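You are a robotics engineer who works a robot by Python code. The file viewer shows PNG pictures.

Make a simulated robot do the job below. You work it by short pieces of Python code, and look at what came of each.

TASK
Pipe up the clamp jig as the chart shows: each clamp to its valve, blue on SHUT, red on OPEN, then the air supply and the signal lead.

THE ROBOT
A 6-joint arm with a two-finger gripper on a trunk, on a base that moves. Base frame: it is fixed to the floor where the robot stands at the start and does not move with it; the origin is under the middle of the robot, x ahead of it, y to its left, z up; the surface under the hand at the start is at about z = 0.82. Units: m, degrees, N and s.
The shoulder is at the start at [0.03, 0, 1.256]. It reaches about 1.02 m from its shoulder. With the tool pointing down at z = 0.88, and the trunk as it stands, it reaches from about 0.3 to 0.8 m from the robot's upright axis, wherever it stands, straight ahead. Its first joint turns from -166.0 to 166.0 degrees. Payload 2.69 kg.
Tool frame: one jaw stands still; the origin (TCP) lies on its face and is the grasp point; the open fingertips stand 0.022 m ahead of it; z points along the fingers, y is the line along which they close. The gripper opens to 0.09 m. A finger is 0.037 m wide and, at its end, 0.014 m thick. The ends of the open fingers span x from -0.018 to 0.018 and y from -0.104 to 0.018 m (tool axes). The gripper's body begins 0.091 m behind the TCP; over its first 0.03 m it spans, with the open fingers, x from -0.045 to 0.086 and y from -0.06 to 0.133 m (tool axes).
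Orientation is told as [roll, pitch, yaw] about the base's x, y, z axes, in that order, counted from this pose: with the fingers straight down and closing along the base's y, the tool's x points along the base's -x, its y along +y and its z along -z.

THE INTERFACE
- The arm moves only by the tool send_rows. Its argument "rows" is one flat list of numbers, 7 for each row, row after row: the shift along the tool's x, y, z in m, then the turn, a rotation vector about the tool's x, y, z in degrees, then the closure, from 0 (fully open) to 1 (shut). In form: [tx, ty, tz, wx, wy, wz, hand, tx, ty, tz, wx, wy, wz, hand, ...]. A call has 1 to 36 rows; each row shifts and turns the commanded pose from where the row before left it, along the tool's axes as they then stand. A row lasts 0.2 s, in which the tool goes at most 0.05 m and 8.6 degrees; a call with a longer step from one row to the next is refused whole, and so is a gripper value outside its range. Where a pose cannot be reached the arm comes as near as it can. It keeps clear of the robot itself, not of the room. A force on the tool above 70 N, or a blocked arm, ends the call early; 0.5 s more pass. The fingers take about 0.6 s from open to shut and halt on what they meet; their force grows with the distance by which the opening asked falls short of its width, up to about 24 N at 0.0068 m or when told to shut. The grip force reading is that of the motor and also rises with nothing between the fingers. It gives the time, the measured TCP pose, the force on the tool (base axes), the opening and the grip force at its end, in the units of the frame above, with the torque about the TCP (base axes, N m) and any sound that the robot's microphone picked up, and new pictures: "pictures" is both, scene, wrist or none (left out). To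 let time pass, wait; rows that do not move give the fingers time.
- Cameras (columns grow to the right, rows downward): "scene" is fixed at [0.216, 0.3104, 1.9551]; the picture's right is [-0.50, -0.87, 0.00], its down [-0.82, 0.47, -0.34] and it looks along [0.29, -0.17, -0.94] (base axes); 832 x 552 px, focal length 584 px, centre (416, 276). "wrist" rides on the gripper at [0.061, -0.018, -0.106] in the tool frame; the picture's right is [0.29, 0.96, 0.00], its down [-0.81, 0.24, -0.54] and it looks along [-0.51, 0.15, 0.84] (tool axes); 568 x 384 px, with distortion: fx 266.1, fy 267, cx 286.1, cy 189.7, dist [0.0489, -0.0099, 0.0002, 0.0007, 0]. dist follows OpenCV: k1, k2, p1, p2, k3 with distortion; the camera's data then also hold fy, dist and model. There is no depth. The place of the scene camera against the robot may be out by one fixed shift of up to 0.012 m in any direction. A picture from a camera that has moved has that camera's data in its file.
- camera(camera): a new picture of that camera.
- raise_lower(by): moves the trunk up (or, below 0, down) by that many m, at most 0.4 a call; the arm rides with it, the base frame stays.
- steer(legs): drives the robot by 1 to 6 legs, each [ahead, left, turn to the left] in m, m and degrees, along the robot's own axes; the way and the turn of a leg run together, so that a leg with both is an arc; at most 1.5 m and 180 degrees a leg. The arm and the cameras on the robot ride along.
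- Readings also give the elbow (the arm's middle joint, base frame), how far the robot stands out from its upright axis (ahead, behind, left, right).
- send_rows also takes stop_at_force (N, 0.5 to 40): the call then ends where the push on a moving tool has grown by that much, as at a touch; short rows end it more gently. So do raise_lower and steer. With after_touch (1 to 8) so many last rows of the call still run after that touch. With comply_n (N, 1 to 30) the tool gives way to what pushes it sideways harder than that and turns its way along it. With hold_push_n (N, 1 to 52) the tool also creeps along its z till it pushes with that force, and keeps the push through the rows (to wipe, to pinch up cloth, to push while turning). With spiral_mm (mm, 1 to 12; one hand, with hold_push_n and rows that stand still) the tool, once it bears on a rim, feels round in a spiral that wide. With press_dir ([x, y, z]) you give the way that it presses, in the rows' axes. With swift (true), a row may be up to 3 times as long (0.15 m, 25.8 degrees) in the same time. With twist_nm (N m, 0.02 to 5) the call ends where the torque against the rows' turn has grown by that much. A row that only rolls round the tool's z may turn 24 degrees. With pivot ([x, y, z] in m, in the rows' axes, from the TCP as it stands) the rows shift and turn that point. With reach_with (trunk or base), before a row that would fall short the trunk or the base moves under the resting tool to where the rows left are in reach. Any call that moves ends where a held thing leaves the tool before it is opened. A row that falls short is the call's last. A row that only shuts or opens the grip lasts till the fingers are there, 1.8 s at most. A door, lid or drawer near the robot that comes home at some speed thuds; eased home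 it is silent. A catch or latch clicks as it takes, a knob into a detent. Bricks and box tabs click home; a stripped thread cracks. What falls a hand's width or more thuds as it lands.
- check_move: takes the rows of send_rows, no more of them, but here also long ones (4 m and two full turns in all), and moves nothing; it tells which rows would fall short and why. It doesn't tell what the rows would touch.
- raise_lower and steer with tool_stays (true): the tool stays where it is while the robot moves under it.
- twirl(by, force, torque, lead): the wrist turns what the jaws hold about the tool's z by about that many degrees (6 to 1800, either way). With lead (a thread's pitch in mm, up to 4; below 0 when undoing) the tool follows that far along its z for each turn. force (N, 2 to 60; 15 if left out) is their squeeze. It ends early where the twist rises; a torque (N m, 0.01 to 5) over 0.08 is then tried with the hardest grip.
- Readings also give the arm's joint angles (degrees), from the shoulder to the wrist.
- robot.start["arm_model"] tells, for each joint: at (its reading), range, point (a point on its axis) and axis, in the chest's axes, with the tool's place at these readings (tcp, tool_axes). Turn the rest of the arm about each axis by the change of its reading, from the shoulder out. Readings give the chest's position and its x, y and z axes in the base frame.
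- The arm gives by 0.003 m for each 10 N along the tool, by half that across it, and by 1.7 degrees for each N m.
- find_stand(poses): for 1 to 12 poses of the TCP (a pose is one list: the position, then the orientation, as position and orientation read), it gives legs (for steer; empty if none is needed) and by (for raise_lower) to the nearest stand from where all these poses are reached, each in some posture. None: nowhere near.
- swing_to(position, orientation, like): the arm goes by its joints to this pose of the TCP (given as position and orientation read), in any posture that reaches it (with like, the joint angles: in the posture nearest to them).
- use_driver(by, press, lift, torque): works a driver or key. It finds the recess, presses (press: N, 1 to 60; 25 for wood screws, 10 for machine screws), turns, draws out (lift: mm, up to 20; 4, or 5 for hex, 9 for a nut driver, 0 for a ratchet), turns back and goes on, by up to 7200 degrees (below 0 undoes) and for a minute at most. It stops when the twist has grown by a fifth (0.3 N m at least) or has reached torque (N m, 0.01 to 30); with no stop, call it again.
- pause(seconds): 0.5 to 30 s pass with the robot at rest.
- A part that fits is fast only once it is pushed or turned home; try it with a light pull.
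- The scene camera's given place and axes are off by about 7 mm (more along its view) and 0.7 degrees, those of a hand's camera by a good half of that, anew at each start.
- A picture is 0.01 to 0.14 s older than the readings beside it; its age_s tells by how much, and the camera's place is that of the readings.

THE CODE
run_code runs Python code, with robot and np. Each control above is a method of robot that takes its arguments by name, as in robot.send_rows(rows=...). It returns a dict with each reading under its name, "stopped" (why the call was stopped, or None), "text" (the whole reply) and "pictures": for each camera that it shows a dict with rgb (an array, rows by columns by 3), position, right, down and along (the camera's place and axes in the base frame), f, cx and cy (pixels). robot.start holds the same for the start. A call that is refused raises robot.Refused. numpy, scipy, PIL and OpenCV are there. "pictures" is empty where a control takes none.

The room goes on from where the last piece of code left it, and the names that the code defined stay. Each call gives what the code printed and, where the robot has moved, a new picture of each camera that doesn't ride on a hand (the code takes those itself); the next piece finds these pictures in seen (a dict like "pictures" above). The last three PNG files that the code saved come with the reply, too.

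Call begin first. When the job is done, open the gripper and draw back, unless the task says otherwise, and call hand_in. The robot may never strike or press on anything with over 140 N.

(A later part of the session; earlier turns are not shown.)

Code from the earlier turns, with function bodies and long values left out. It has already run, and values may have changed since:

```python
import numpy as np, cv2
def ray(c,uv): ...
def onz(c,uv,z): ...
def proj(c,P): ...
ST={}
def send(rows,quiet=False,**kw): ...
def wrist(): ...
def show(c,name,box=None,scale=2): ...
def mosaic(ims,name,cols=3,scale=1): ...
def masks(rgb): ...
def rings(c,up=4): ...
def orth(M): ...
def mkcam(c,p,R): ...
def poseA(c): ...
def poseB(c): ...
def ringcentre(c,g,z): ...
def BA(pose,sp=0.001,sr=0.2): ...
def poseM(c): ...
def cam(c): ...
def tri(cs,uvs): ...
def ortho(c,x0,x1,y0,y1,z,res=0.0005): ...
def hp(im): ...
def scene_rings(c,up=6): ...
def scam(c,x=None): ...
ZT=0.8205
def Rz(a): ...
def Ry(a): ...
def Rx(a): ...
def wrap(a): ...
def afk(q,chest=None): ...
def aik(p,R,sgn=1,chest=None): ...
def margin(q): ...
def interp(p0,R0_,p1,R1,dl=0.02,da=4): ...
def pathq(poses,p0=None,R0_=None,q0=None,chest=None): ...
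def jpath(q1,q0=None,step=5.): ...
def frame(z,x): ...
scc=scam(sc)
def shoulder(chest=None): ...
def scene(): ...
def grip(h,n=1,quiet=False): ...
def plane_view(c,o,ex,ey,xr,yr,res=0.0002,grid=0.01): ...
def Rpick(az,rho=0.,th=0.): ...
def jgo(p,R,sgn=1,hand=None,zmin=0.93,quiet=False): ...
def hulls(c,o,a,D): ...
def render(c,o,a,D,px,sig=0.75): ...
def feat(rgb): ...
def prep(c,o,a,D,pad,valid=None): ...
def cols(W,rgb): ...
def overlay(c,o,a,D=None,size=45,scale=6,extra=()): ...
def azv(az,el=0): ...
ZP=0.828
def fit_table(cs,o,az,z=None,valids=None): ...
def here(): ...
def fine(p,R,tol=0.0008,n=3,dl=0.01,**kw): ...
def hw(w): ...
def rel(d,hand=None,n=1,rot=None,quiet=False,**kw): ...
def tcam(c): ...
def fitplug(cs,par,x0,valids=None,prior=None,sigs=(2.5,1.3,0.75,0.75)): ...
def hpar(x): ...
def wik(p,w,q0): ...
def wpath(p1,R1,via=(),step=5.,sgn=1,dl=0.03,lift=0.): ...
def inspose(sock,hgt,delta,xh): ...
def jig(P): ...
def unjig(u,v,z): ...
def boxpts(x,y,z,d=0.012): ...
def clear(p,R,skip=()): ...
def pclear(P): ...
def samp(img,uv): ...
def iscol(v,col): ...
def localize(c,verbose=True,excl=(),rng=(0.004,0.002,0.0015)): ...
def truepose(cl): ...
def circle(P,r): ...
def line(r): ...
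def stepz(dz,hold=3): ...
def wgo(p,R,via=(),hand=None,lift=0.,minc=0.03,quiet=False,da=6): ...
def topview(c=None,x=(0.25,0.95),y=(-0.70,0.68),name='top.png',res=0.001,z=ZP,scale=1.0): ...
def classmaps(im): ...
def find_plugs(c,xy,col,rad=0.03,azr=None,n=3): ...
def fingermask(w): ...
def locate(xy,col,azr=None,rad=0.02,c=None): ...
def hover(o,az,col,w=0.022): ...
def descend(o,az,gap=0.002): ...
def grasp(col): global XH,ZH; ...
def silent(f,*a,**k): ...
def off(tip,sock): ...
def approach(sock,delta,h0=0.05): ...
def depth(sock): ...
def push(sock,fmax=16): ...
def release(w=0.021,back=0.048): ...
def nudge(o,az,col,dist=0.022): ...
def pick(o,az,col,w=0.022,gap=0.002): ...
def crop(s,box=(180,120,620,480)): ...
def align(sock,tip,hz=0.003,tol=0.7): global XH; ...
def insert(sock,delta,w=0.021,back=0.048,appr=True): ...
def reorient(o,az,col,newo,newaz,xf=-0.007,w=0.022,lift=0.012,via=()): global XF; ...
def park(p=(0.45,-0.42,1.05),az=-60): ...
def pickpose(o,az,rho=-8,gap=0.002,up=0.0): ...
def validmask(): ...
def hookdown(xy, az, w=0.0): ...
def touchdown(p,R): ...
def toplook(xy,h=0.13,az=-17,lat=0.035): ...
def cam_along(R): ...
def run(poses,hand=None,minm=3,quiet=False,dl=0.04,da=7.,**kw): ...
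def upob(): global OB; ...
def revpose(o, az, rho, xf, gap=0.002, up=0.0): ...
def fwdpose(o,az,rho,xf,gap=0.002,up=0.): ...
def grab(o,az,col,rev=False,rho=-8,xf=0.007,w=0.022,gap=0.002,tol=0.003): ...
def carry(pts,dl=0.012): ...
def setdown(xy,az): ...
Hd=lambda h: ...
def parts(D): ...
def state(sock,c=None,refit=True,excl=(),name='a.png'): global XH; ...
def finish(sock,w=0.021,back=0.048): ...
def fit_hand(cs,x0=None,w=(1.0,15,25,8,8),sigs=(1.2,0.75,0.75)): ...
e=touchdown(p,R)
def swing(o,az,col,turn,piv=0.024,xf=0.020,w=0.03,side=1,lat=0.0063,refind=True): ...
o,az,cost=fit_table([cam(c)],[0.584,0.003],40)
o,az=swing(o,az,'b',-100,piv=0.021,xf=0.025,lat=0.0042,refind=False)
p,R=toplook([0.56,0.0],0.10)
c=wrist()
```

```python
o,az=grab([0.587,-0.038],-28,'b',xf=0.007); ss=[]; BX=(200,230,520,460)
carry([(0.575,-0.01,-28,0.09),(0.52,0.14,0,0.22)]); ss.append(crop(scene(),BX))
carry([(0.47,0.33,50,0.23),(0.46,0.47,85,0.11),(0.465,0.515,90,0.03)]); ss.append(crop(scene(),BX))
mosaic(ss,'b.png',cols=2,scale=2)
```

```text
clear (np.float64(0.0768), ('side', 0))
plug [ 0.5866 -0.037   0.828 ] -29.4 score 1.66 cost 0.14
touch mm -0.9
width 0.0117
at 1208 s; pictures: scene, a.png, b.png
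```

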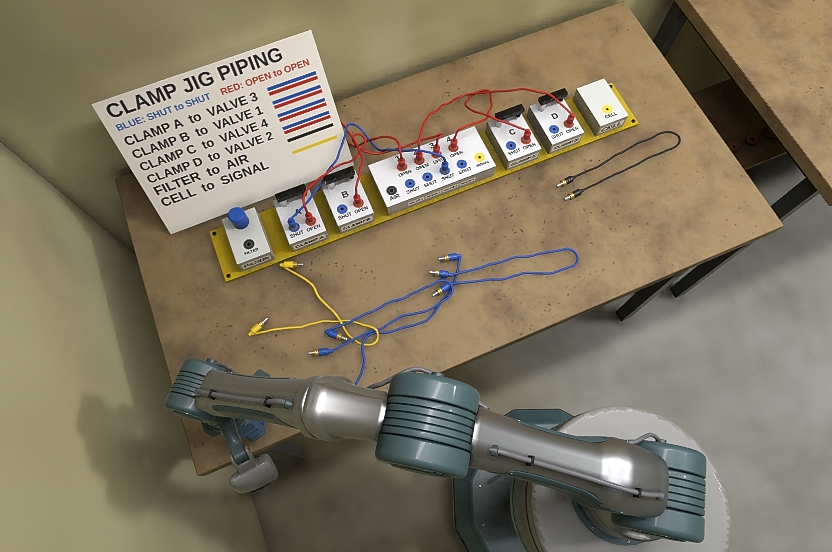

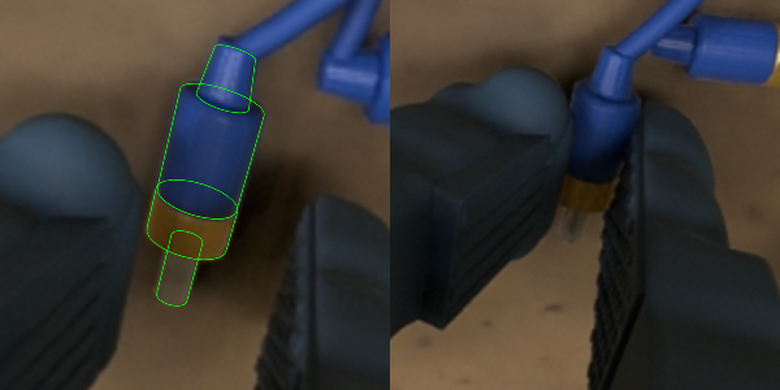

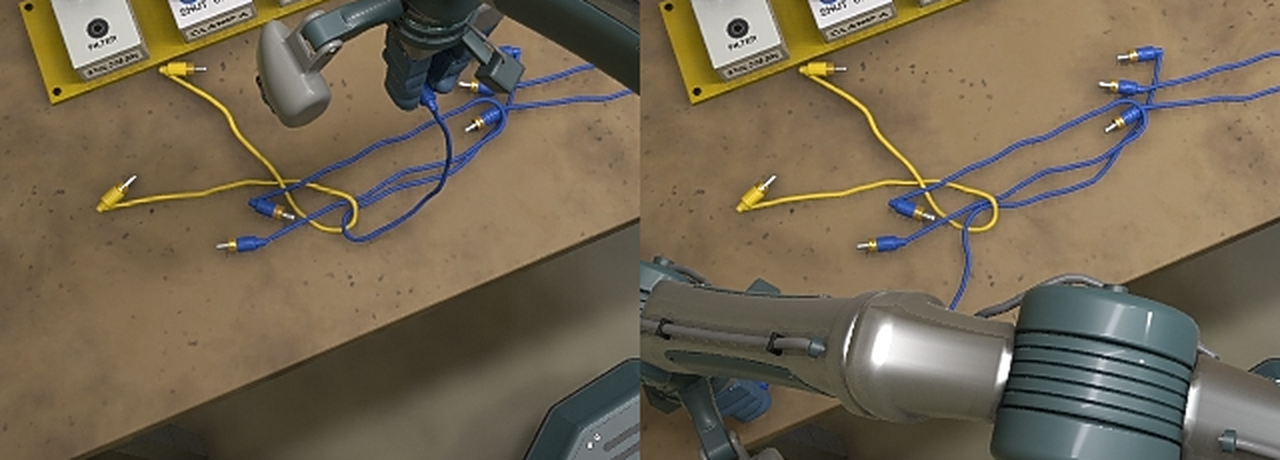

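```python
setdown([0.47,0.51],85)
p,R=toplook([0.60,0.33],0.15); wgo(p,R,hand=0.0,lift=0.04,quiet=True); c=wrist()
s=scene()
topview(cam(c),x=(0.42,0.78),y=(0.14,0.54),res=0.0004,z=0.828)
print(find_plugs(cam(c),(0.72,0.29),'y',0.04,n=1),find_plugs(cam(c),(0.55,0.32),'b',0.05,n=2))
```

```text
set down at z 0.8442
Traceback (most recent call last):
  File "code98", line 3, in <module>
    p,R=toplook([0.60,0.33],0.15); wgo(p,R,hand=0.0,lift=0.04,quiet=True); c=wrist()
                                   ~~~^^^^^^^^^^^^^^^^^^^^^^^^^^^^^^^^^^^
  File "code27", line 3, in wgo
    P,Q=wpath(np.array(p,float),R,via=via,lift=lift); cl=pclear(P)
        ~~~~~^^^^^^^^^^^^^^^^^^^^^^^^^^^^^^^^^^^^^^^
  File "code19", line 44, in wpath
    if margin(q1)<1.5: raise RuntimeError(f'bad target {q1}')
                       ^^^^^^^^^^^^^^^^^^^^^^^^^^^^^^^^^^^^^^
RuntimeError: bad target None
at 1214 s; pictures: scene
```

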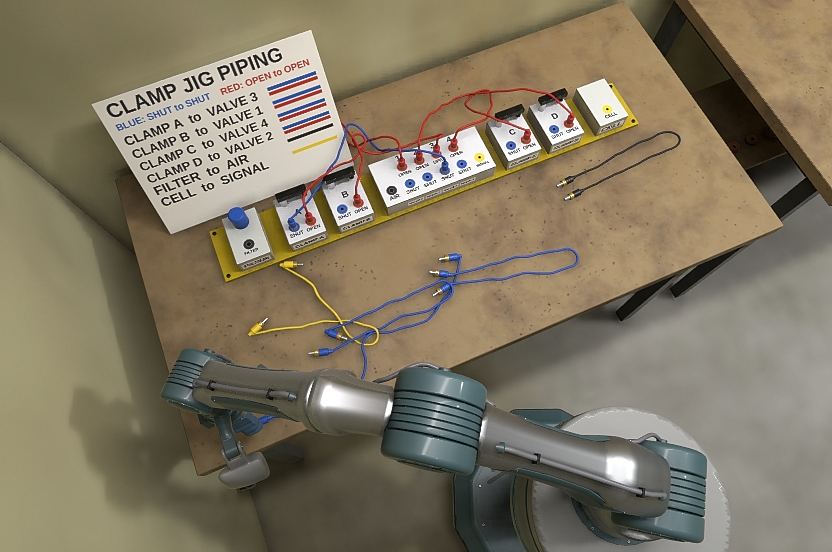

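```python
wgo([0.57,0.36,0.95],Rpick(-17,0,8),hand=0.0,lift=0.03,quiet=True); c=wrist()
topview(cam(c),x=(0.44,0.78),y=(0.14,0.44),res=0.0004,z=0.828)
print(find_plugs(cam(c),(0.72,0.29),'y',0.04,n=2),find_plugs(cam(c),(0.55,0.32),'b',0.05,n=2))
for az in (-100,80): print(aik(*fwdpose(np.array([0.72,0.28,ZP]),az,-2,0.004)))
```

```text
[(array([0.7208, 0.2943, 0.828 ]), -114.0, 1.5), (array([0.7187, 0.3209, 0.828 ]), 114.0, 1.46)] [(array([0.5328, 0.3483, 0.828 ]), 66.0, 1.8), (array([0.5342, 0.2874, 0.828 ]), -144.0, 1.6)]
[-22.5386  64.8374   0.      47.9761  -1.1716  65.4395 123.0102]
[-22.057   63.7135   0.      50.2976   1.1606  67.6232 -58.4009]
at 1217 s; pictures: scene, top.png
```

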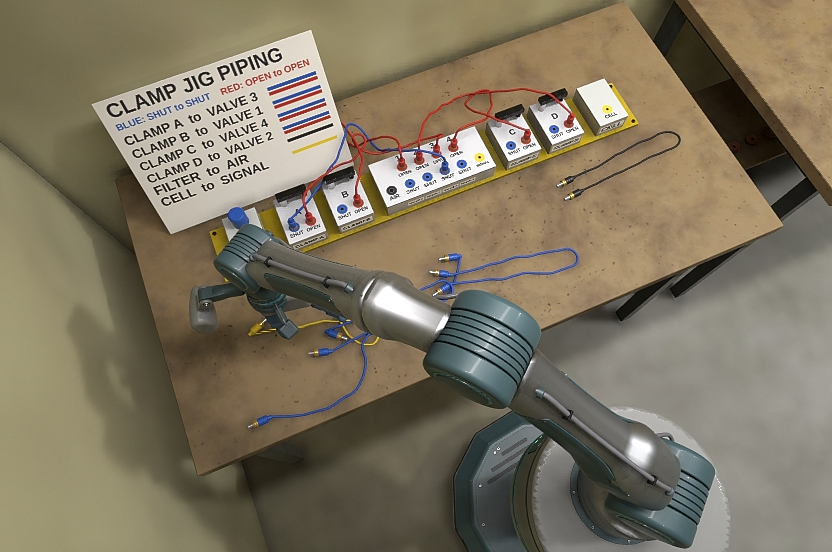

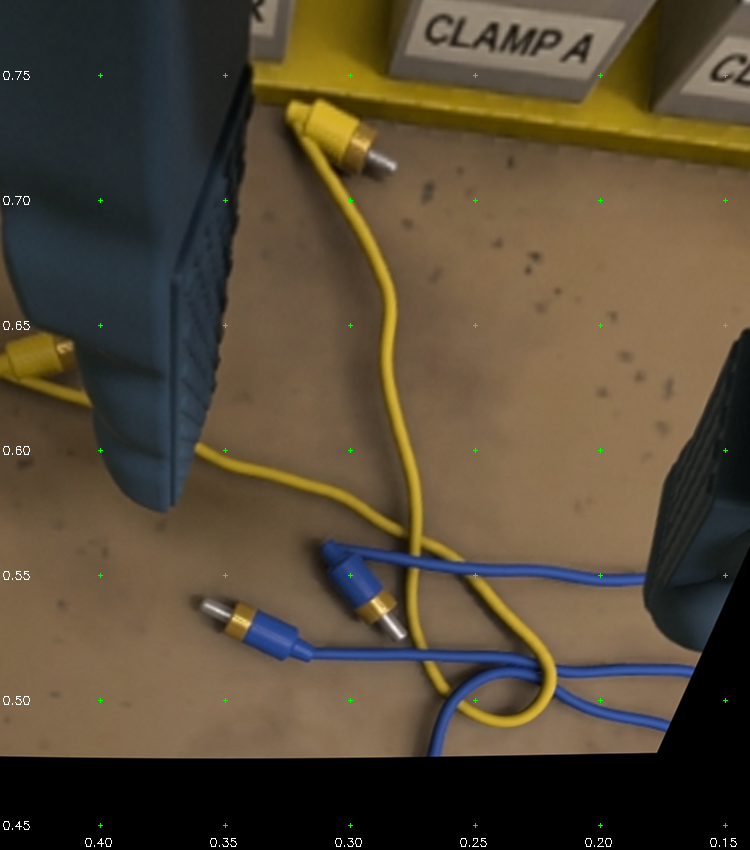

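```python
R=Rpick(178,0); p=np.array([0.668,0.276,ZT+0.022])
print(aik(p,R).round(0),clear(p,R,['fing']))
wgo(p+[-0.03,0,0.10],R,hand=1.0,quiet=True); run([(p+[0,0,0.03],R)],quiet=True,dl=0.015)
e=touchdown(p,R)
if e<0.002:
    run([(np.array([0.662,0.32,ZT+0.0232]),R),(np.array([0.655,0.35,ZT+0.0232]),R)],dl=0.006,stop_at_force=6)
    rel([0,-0.004,0.002],quiet=True); rel([-0.02,0,0.08],n=5,quiet=True)
    wgo([0.60,0.42,0.95],Rpick(-17,0,5),hand=0.0,lift=0.03,quiet=True); c=wrist()
    topview(cam(c),x=(0.48,0.78),y=(0.20,0.50),res=0.0004,z=0.828)
    print(find_plugs(cam(c),(0.69,0.34),'y',0.05,n=2))
```

```text
[ -24.   55.    0.   67.    0.   57. -154.] (np.float64(0.0326), ('hcam', 14))
t 1232.7 p [0.668, 0.275, 0.8413] F [-1.3, 0.0, 1.8] T [0.0, 0.07, -0.01] w 0.0 ["stopped in row 12: the force on the tool changed by as much as was asked; the commanded pose now lies on the row's line, as far along as the tool got"]
touch -1.2
t 1236.9 p [0.6572, 0.3507, 0.8459] F [0.0, 0.7, -0.5] T [-0.03, 0.03, -0.02] w 0.0 []
[(array([0.7365, 0.3263, 0.828 ]), 156.0, 1.4), (array([0.6861, 0.3865, 0.828 ]), -126.0, 1.4)]
at 1249 s; pictures: scene, top.png
```

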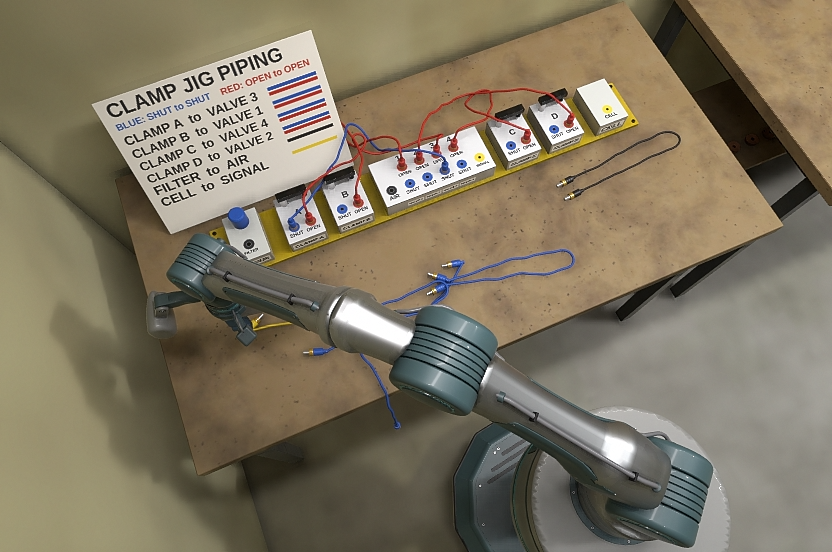

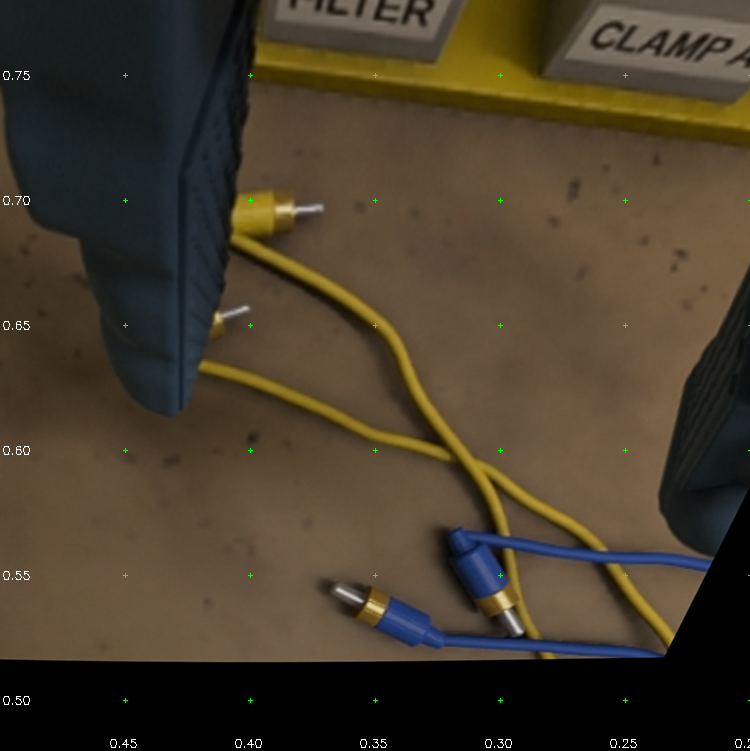

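```python
run([(ST['p']+[-0.03,-0.03,0.03],ST['R'])],quiet=True)
p,R=toplook([0.46,0.24],0.15); wgo(p,R,hand=0.0,quiet=True); c=wrist(); show(c,'a.png',scale=2)
s=park((0.50,-0.25,1.08),-40); show(s,'b.png',box=(220,220,600,470),scale=3)
```

```text
at 1258 s; pictures: scene, a.png, b.png
```

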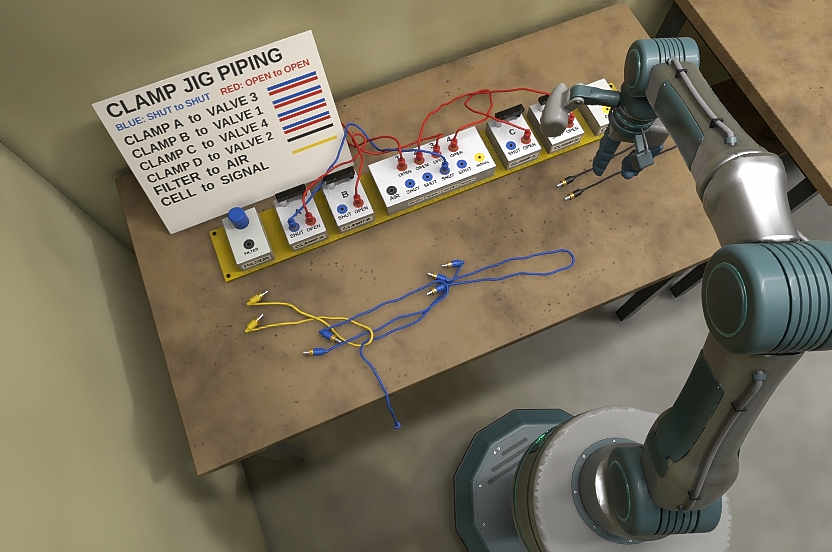

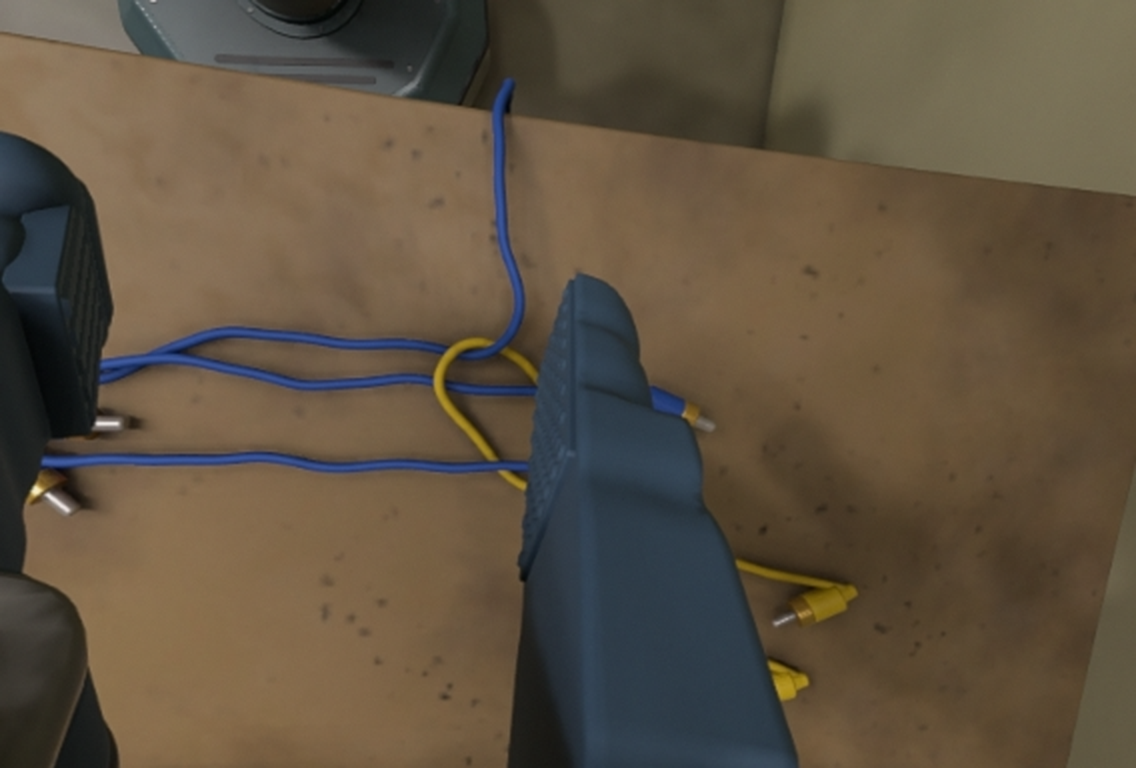

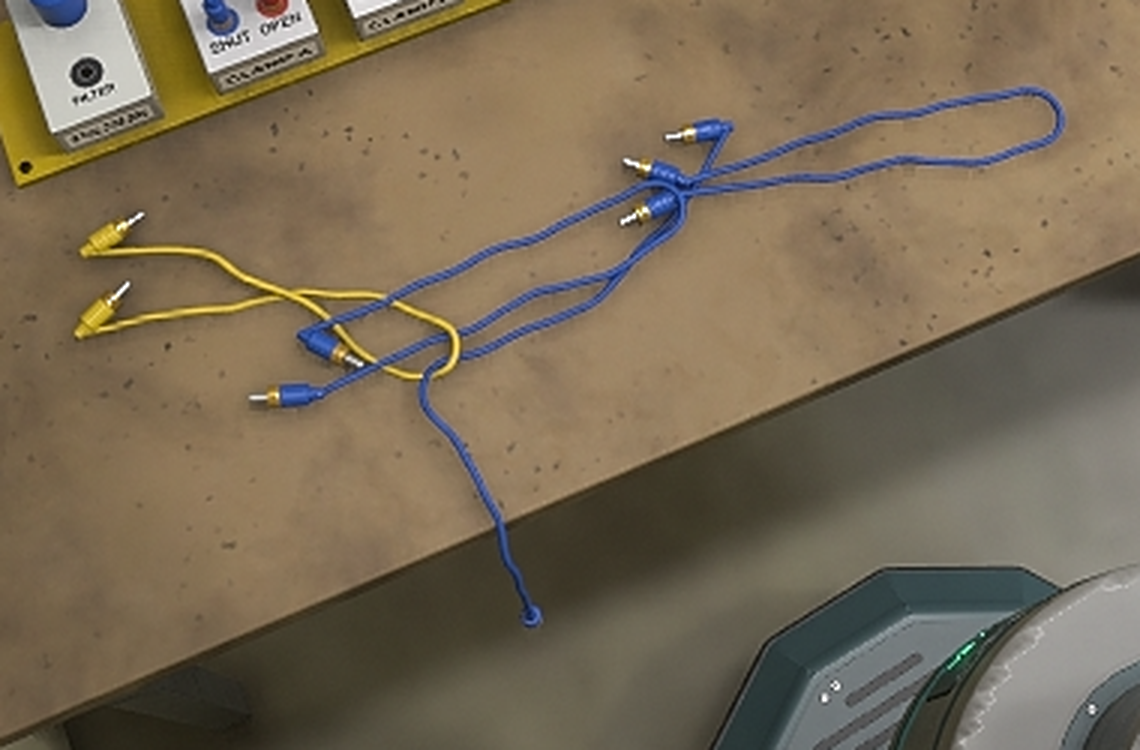

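```python
print(onz(s,[(220+470/3,220+460/3),(220+500/3,220+520/3),(220+425/3,220+400/3)],0.823))
R=Rpick(5,0); p=np.array([0.435,0.292,ZT+0.022])
wgo(p+[0,0,0.10],R,via=[[0.5,0.05,1.05]],hand=1.0,quiet=True); run([(p+[0,0,0.03],R)],quiet=True,dl=0.015); c=wrist()
topview(cam(c),x=(0.37,0.53),y=(0.18,0.34),res=0.0004,z=0.823)
```

```text
[[0.4359 0.2621 0.823 ]
 [0.3922 0.2645 0.823 ]
 [0.4858 0.2681 0.823 ]]
at 1265 s; pictures: scene, top.png
```

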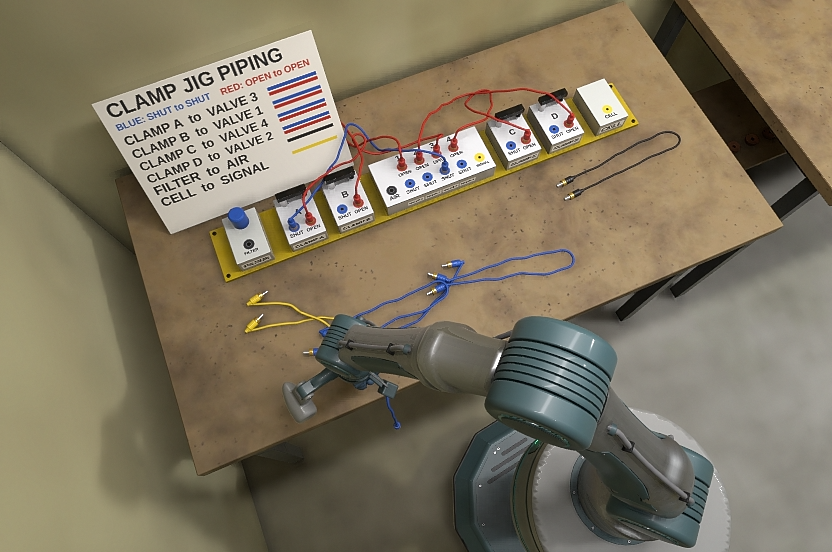

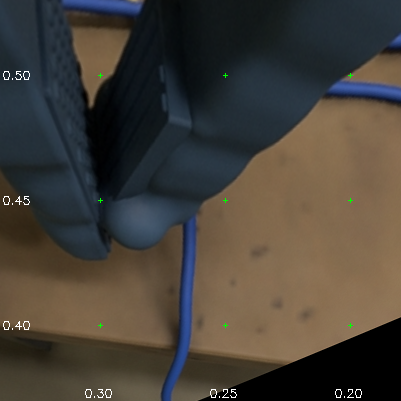

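```python
e=touchdown(p,R); ss=[]; BX=(230,230,590,470)
if e<0.003:
    for xy,a in (([0.428,0.21],10),([0.425,0.14],20),([0.425,0.07],30)):
        run([(np.array([xy[0],xy[1],ZT+0.0232]),Rpick(a,0))],dl=0.006,stop_at_force=7); ss.append(crop(scene(),BX))
        if ST['r']['stopped']: break
    mosaic(ss,'a.png',scale=1.5)
```

```text
t 1269.3 p [0.4359, 0.2909, 0.8422] F [0.1, -1.0, 1.3] T [-0.03, -0.11, -0.04] w 0.0002 ["stopped in row 12: the force on the tool changed by as much as was asked; the commanded pose now lies on the row's line, as far along as the tool got"]
touch -0.3
t 1273.5 p [0.4288, 0.2095, 0.8434] F [-0.3, -0.4, -0.6] T [0.01, -0.01, 0.0] w 0.0002 []
t 1277.6 p [0.4234, 0.1397, 0.843] F [-0.4, 0.6, 0.4] T [0.02, 0.01, 0.02] w 0.0002 []
t 1281.4 p [0.4258, 0.0711, 0.8444] F [0.0, 1.7, 0.4] T [0.0, -0.01, 0.05] w 0.0002 []
at 1282 s; pictures: scene, a.png
```

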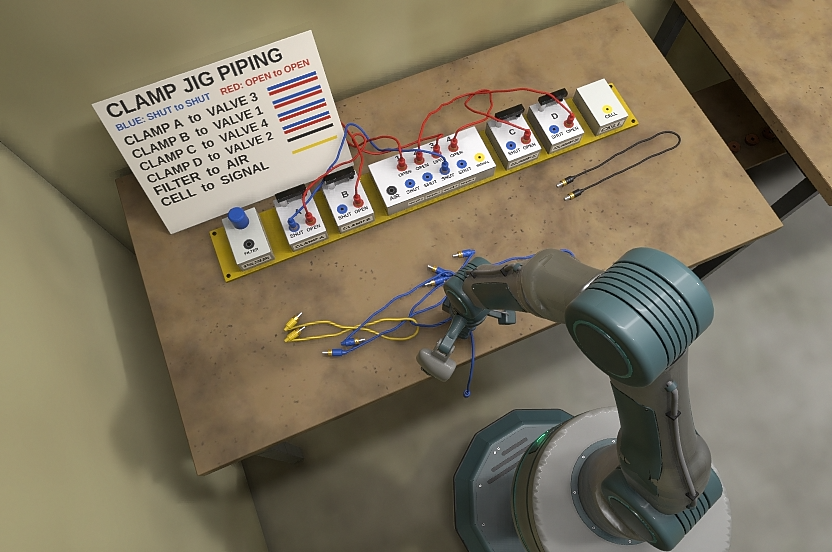

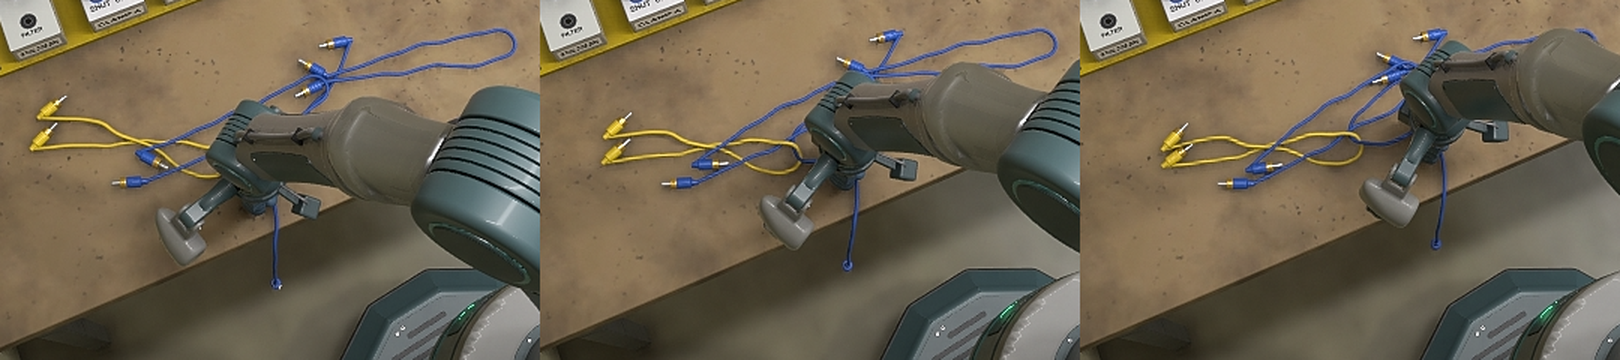

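```python
rel([-0.002,0.005,0.002],quiet=True); rel([0,0,0.07],n=5,quiet=True)
wgo([0.37,0.115,0.915],Rpick(0,0,12),hand=hw(0.05),quiet=True); c1=wrist()
run([(np.array([0.37,0.20,0.915]),Rpick(0,0,12))],hand=0.0,quiet=True); c2=wrist()
mosaic([c1,c2],'a.png',cols=2,scale=1.5); print(ST['q'])
```

```text
[-27.2  20.2   0.  122.8   7.7  47.8  21.6]
at 1290 s; pictures: scene, a.png
```

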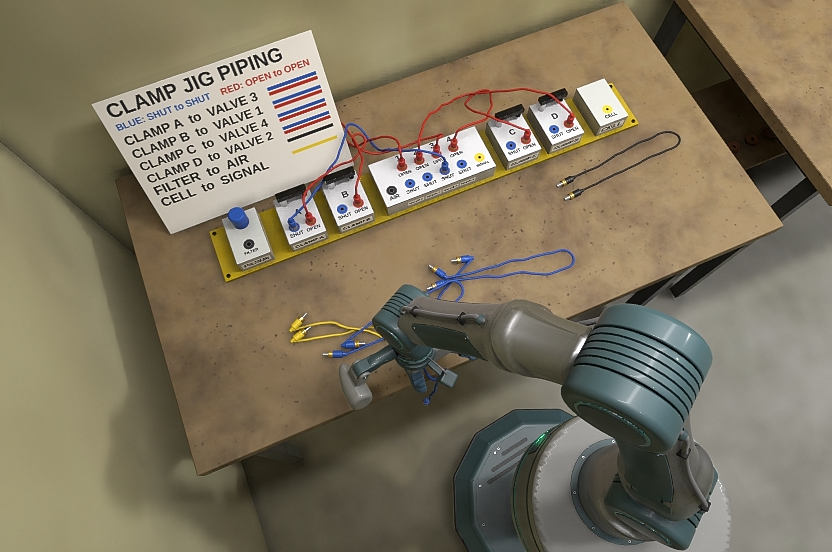

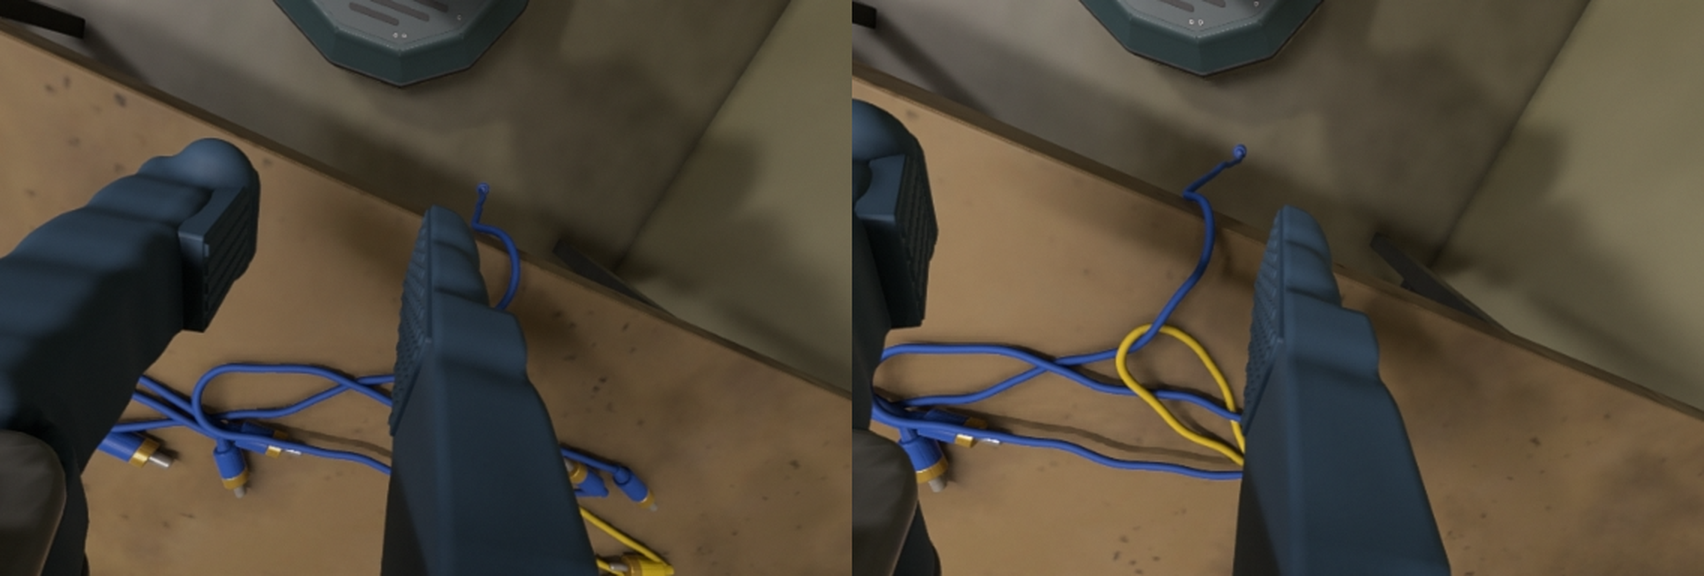

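```python
C1,C2=cam(c1),cam(c2)
A=(np.array([(1150,338),(1170,305),(1195,278),(1204,263),(1208,250),(1210,235),(1210,222),(1206,210),(1200,200),(1187,194),(1205,180),(1240,152)],float)-[852,0]+0.5)/1.5-0.5
B=(np.array([(470,340),(500,306),(513,283),(516,260),(509,239),(492,228),(477,226),(481,205),(483,188)],float)+0.5)/1.5-0.5
Bd=np.vstack([np.linspace(B[i],B[i+1],30) for i in range(len(B)-1)])
for a in A:
    P,e=min((tri([C2,C1],[a,b]) for b in Bd),key=lambda t:t[1]); print(P,round(e,2),proj(scc,P).round(0))
E=onz(C2,(np.array([(1060,155),(1400,285)],float)-[852,0])/1.5,ZT); print('edge',E)
```

```text
[0.4258 0.1623 0.8543] 9.06 [423. 348.]
[0.4218 0.1673 0.8378] 0.13 [422. 353.]
[0.4061 0.1763 0.8323] 0.17 [422. 363.]
[0.398  0.1789 0.8293] 0.13 [423. 368.]
[0.3906 0.1795 0.83  ] 0.06 [425. 371.]
[0.3834 0.1787 0.8269] 0.03 [427. 374.]
[0.3776 0.1771 0.8237] 0.03 [429. 377.]
[0.3727 0.1737 0.8214] 0.1 [432. 378.]
[0.37   0.169  0.8129] 0.03 [435. 379.]
[0.3676 0.1627 0.8198] 0.01 [438. 378.]
[0.3667 0.1649 0.7589] 0.09 [436. 384.]
[0.354  0.1806 0.6755] 4.65 [432. 399.]
edge [[0.3658 0.1023 0.8205]
 [0.386  0.2889 0.8205]]
at 1290 s; pictures: none, as the robot has not moved
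```

```python
R=Rpick(-28,0)
run([(np.array([0.425,0.195,0.895]),R)],hand=hw(0.06),quiet=True); c3=wrist()
run([(np.array([0.44,0.225,0.895]),R)],hand=hw(0.09),quiet=True); c4=wrist()
mosaic([c3,c4],'a.png',cols=2,scale=1.5)
```

```text
at 1295 s; pictures: scene, a.png
```

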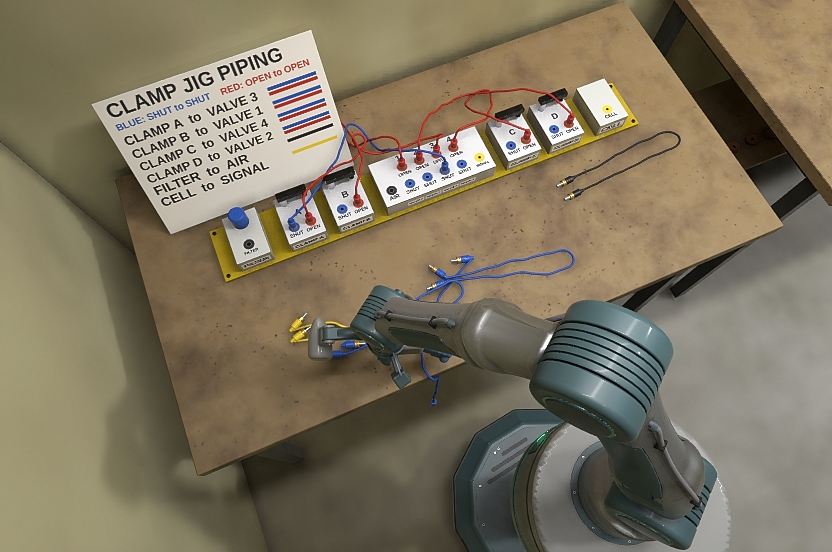

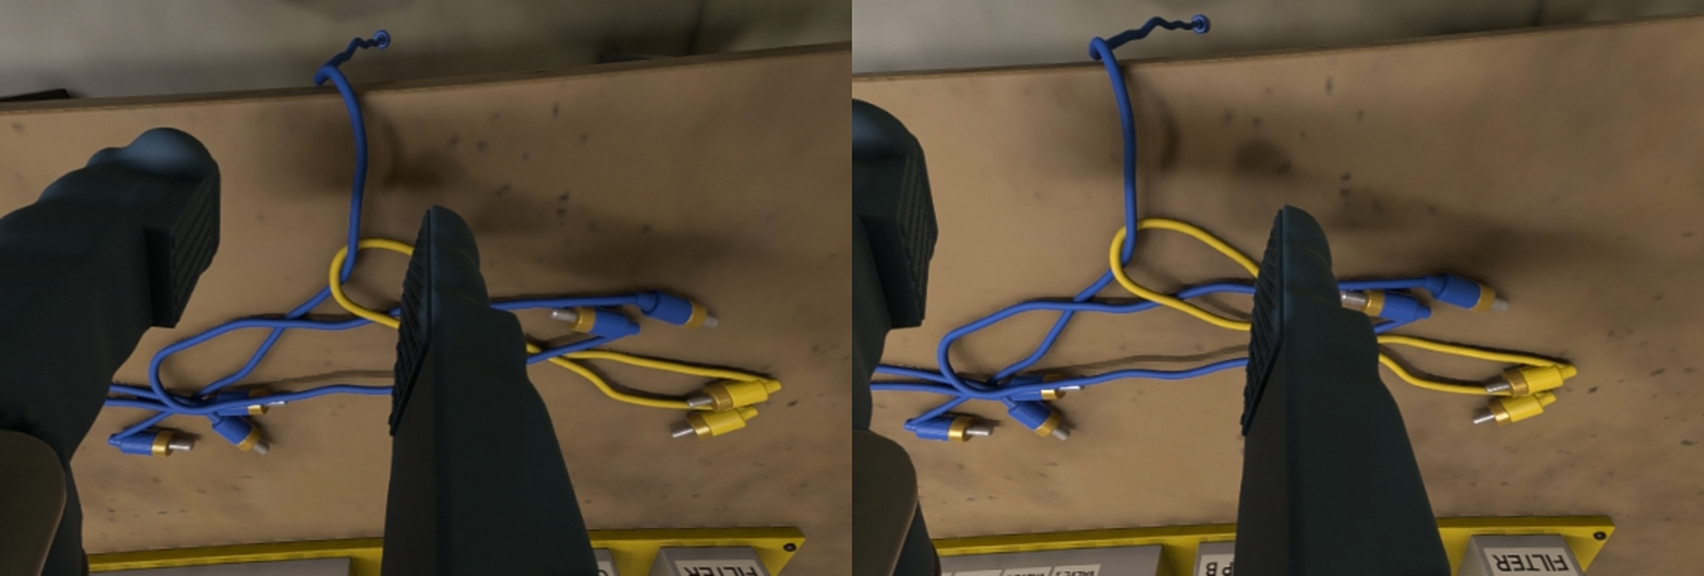

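```python
C3,C4=cam(c3),cam(c4)
def centre(c,rows,x0,x1):
    m=classmaps(c['rgb']); f=c['rgb'].astype(float); b=np.clip((f[...,2]-f[...,0])/(f.sum(2)+10)+0.1,0,None)*(f[...,2]>f[...,0]*1.2)
    out=[]
    for r_ in rows:
        w_=b[r_,x0:x1]; out.append((x0+(w_*np.arange(len(w_))).sum()/w_.sum(),r_))
    return np.array(out)
A=centre(c3,range(54,176,10),215,255); B=centre(c4,range(34,170,1),158,196)
for a in A:
    P,e=min((tri([C3,C4],[a,b]) for b in B),key=lambda t:t[1]); print(P,round(e,2))
```

```text
[0.3743 0.1752 0.8268] 0.22
[0.3798 0.1773 0.8267] 0.16
[0.3851 0.1785 0.83  ] 0.15
[0.3901 0.1789 0.8331] 0.04
[0.3957 0.1781 0.8333] 0.14
[0.4009 0.1773 0.835 ] 0.11
[0.4069 0.1749 0.8339] 0.04
[0.4133 0.1715 0.8322] 0.18
[0.4196 0.1688 0.8317] 0.12
[0.4263 0.166  0.8316] 0.11
[0.4326 0.1639 0.8329] 0.1
[0.4404 0.1606 0.8317] 0.1
[0.4477 0.1571 0.8317] 0.13
at 1295 s; pictures: none, as the robot has not moved
```

```python
import inspect
print(ST['p'], ST['q'], ST['hand'])
s=scene(); w=wrist()
from PIL import Image
Image.fromarray(s['rgb']).resize((1664,1104),Image.LANCZOS).save('s.png')
Image.fromarray(w['rgb']).resize((1136,768),Image.LANCZOS).save('w.png')
```

```text
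[0.4403 0.2239 0.898 ] [-28.9  24.6   0.  117.8  -0.3  37.3  56.9] 0.0055248618784530246
at 1295 s; pictures: s.png, w.png
```

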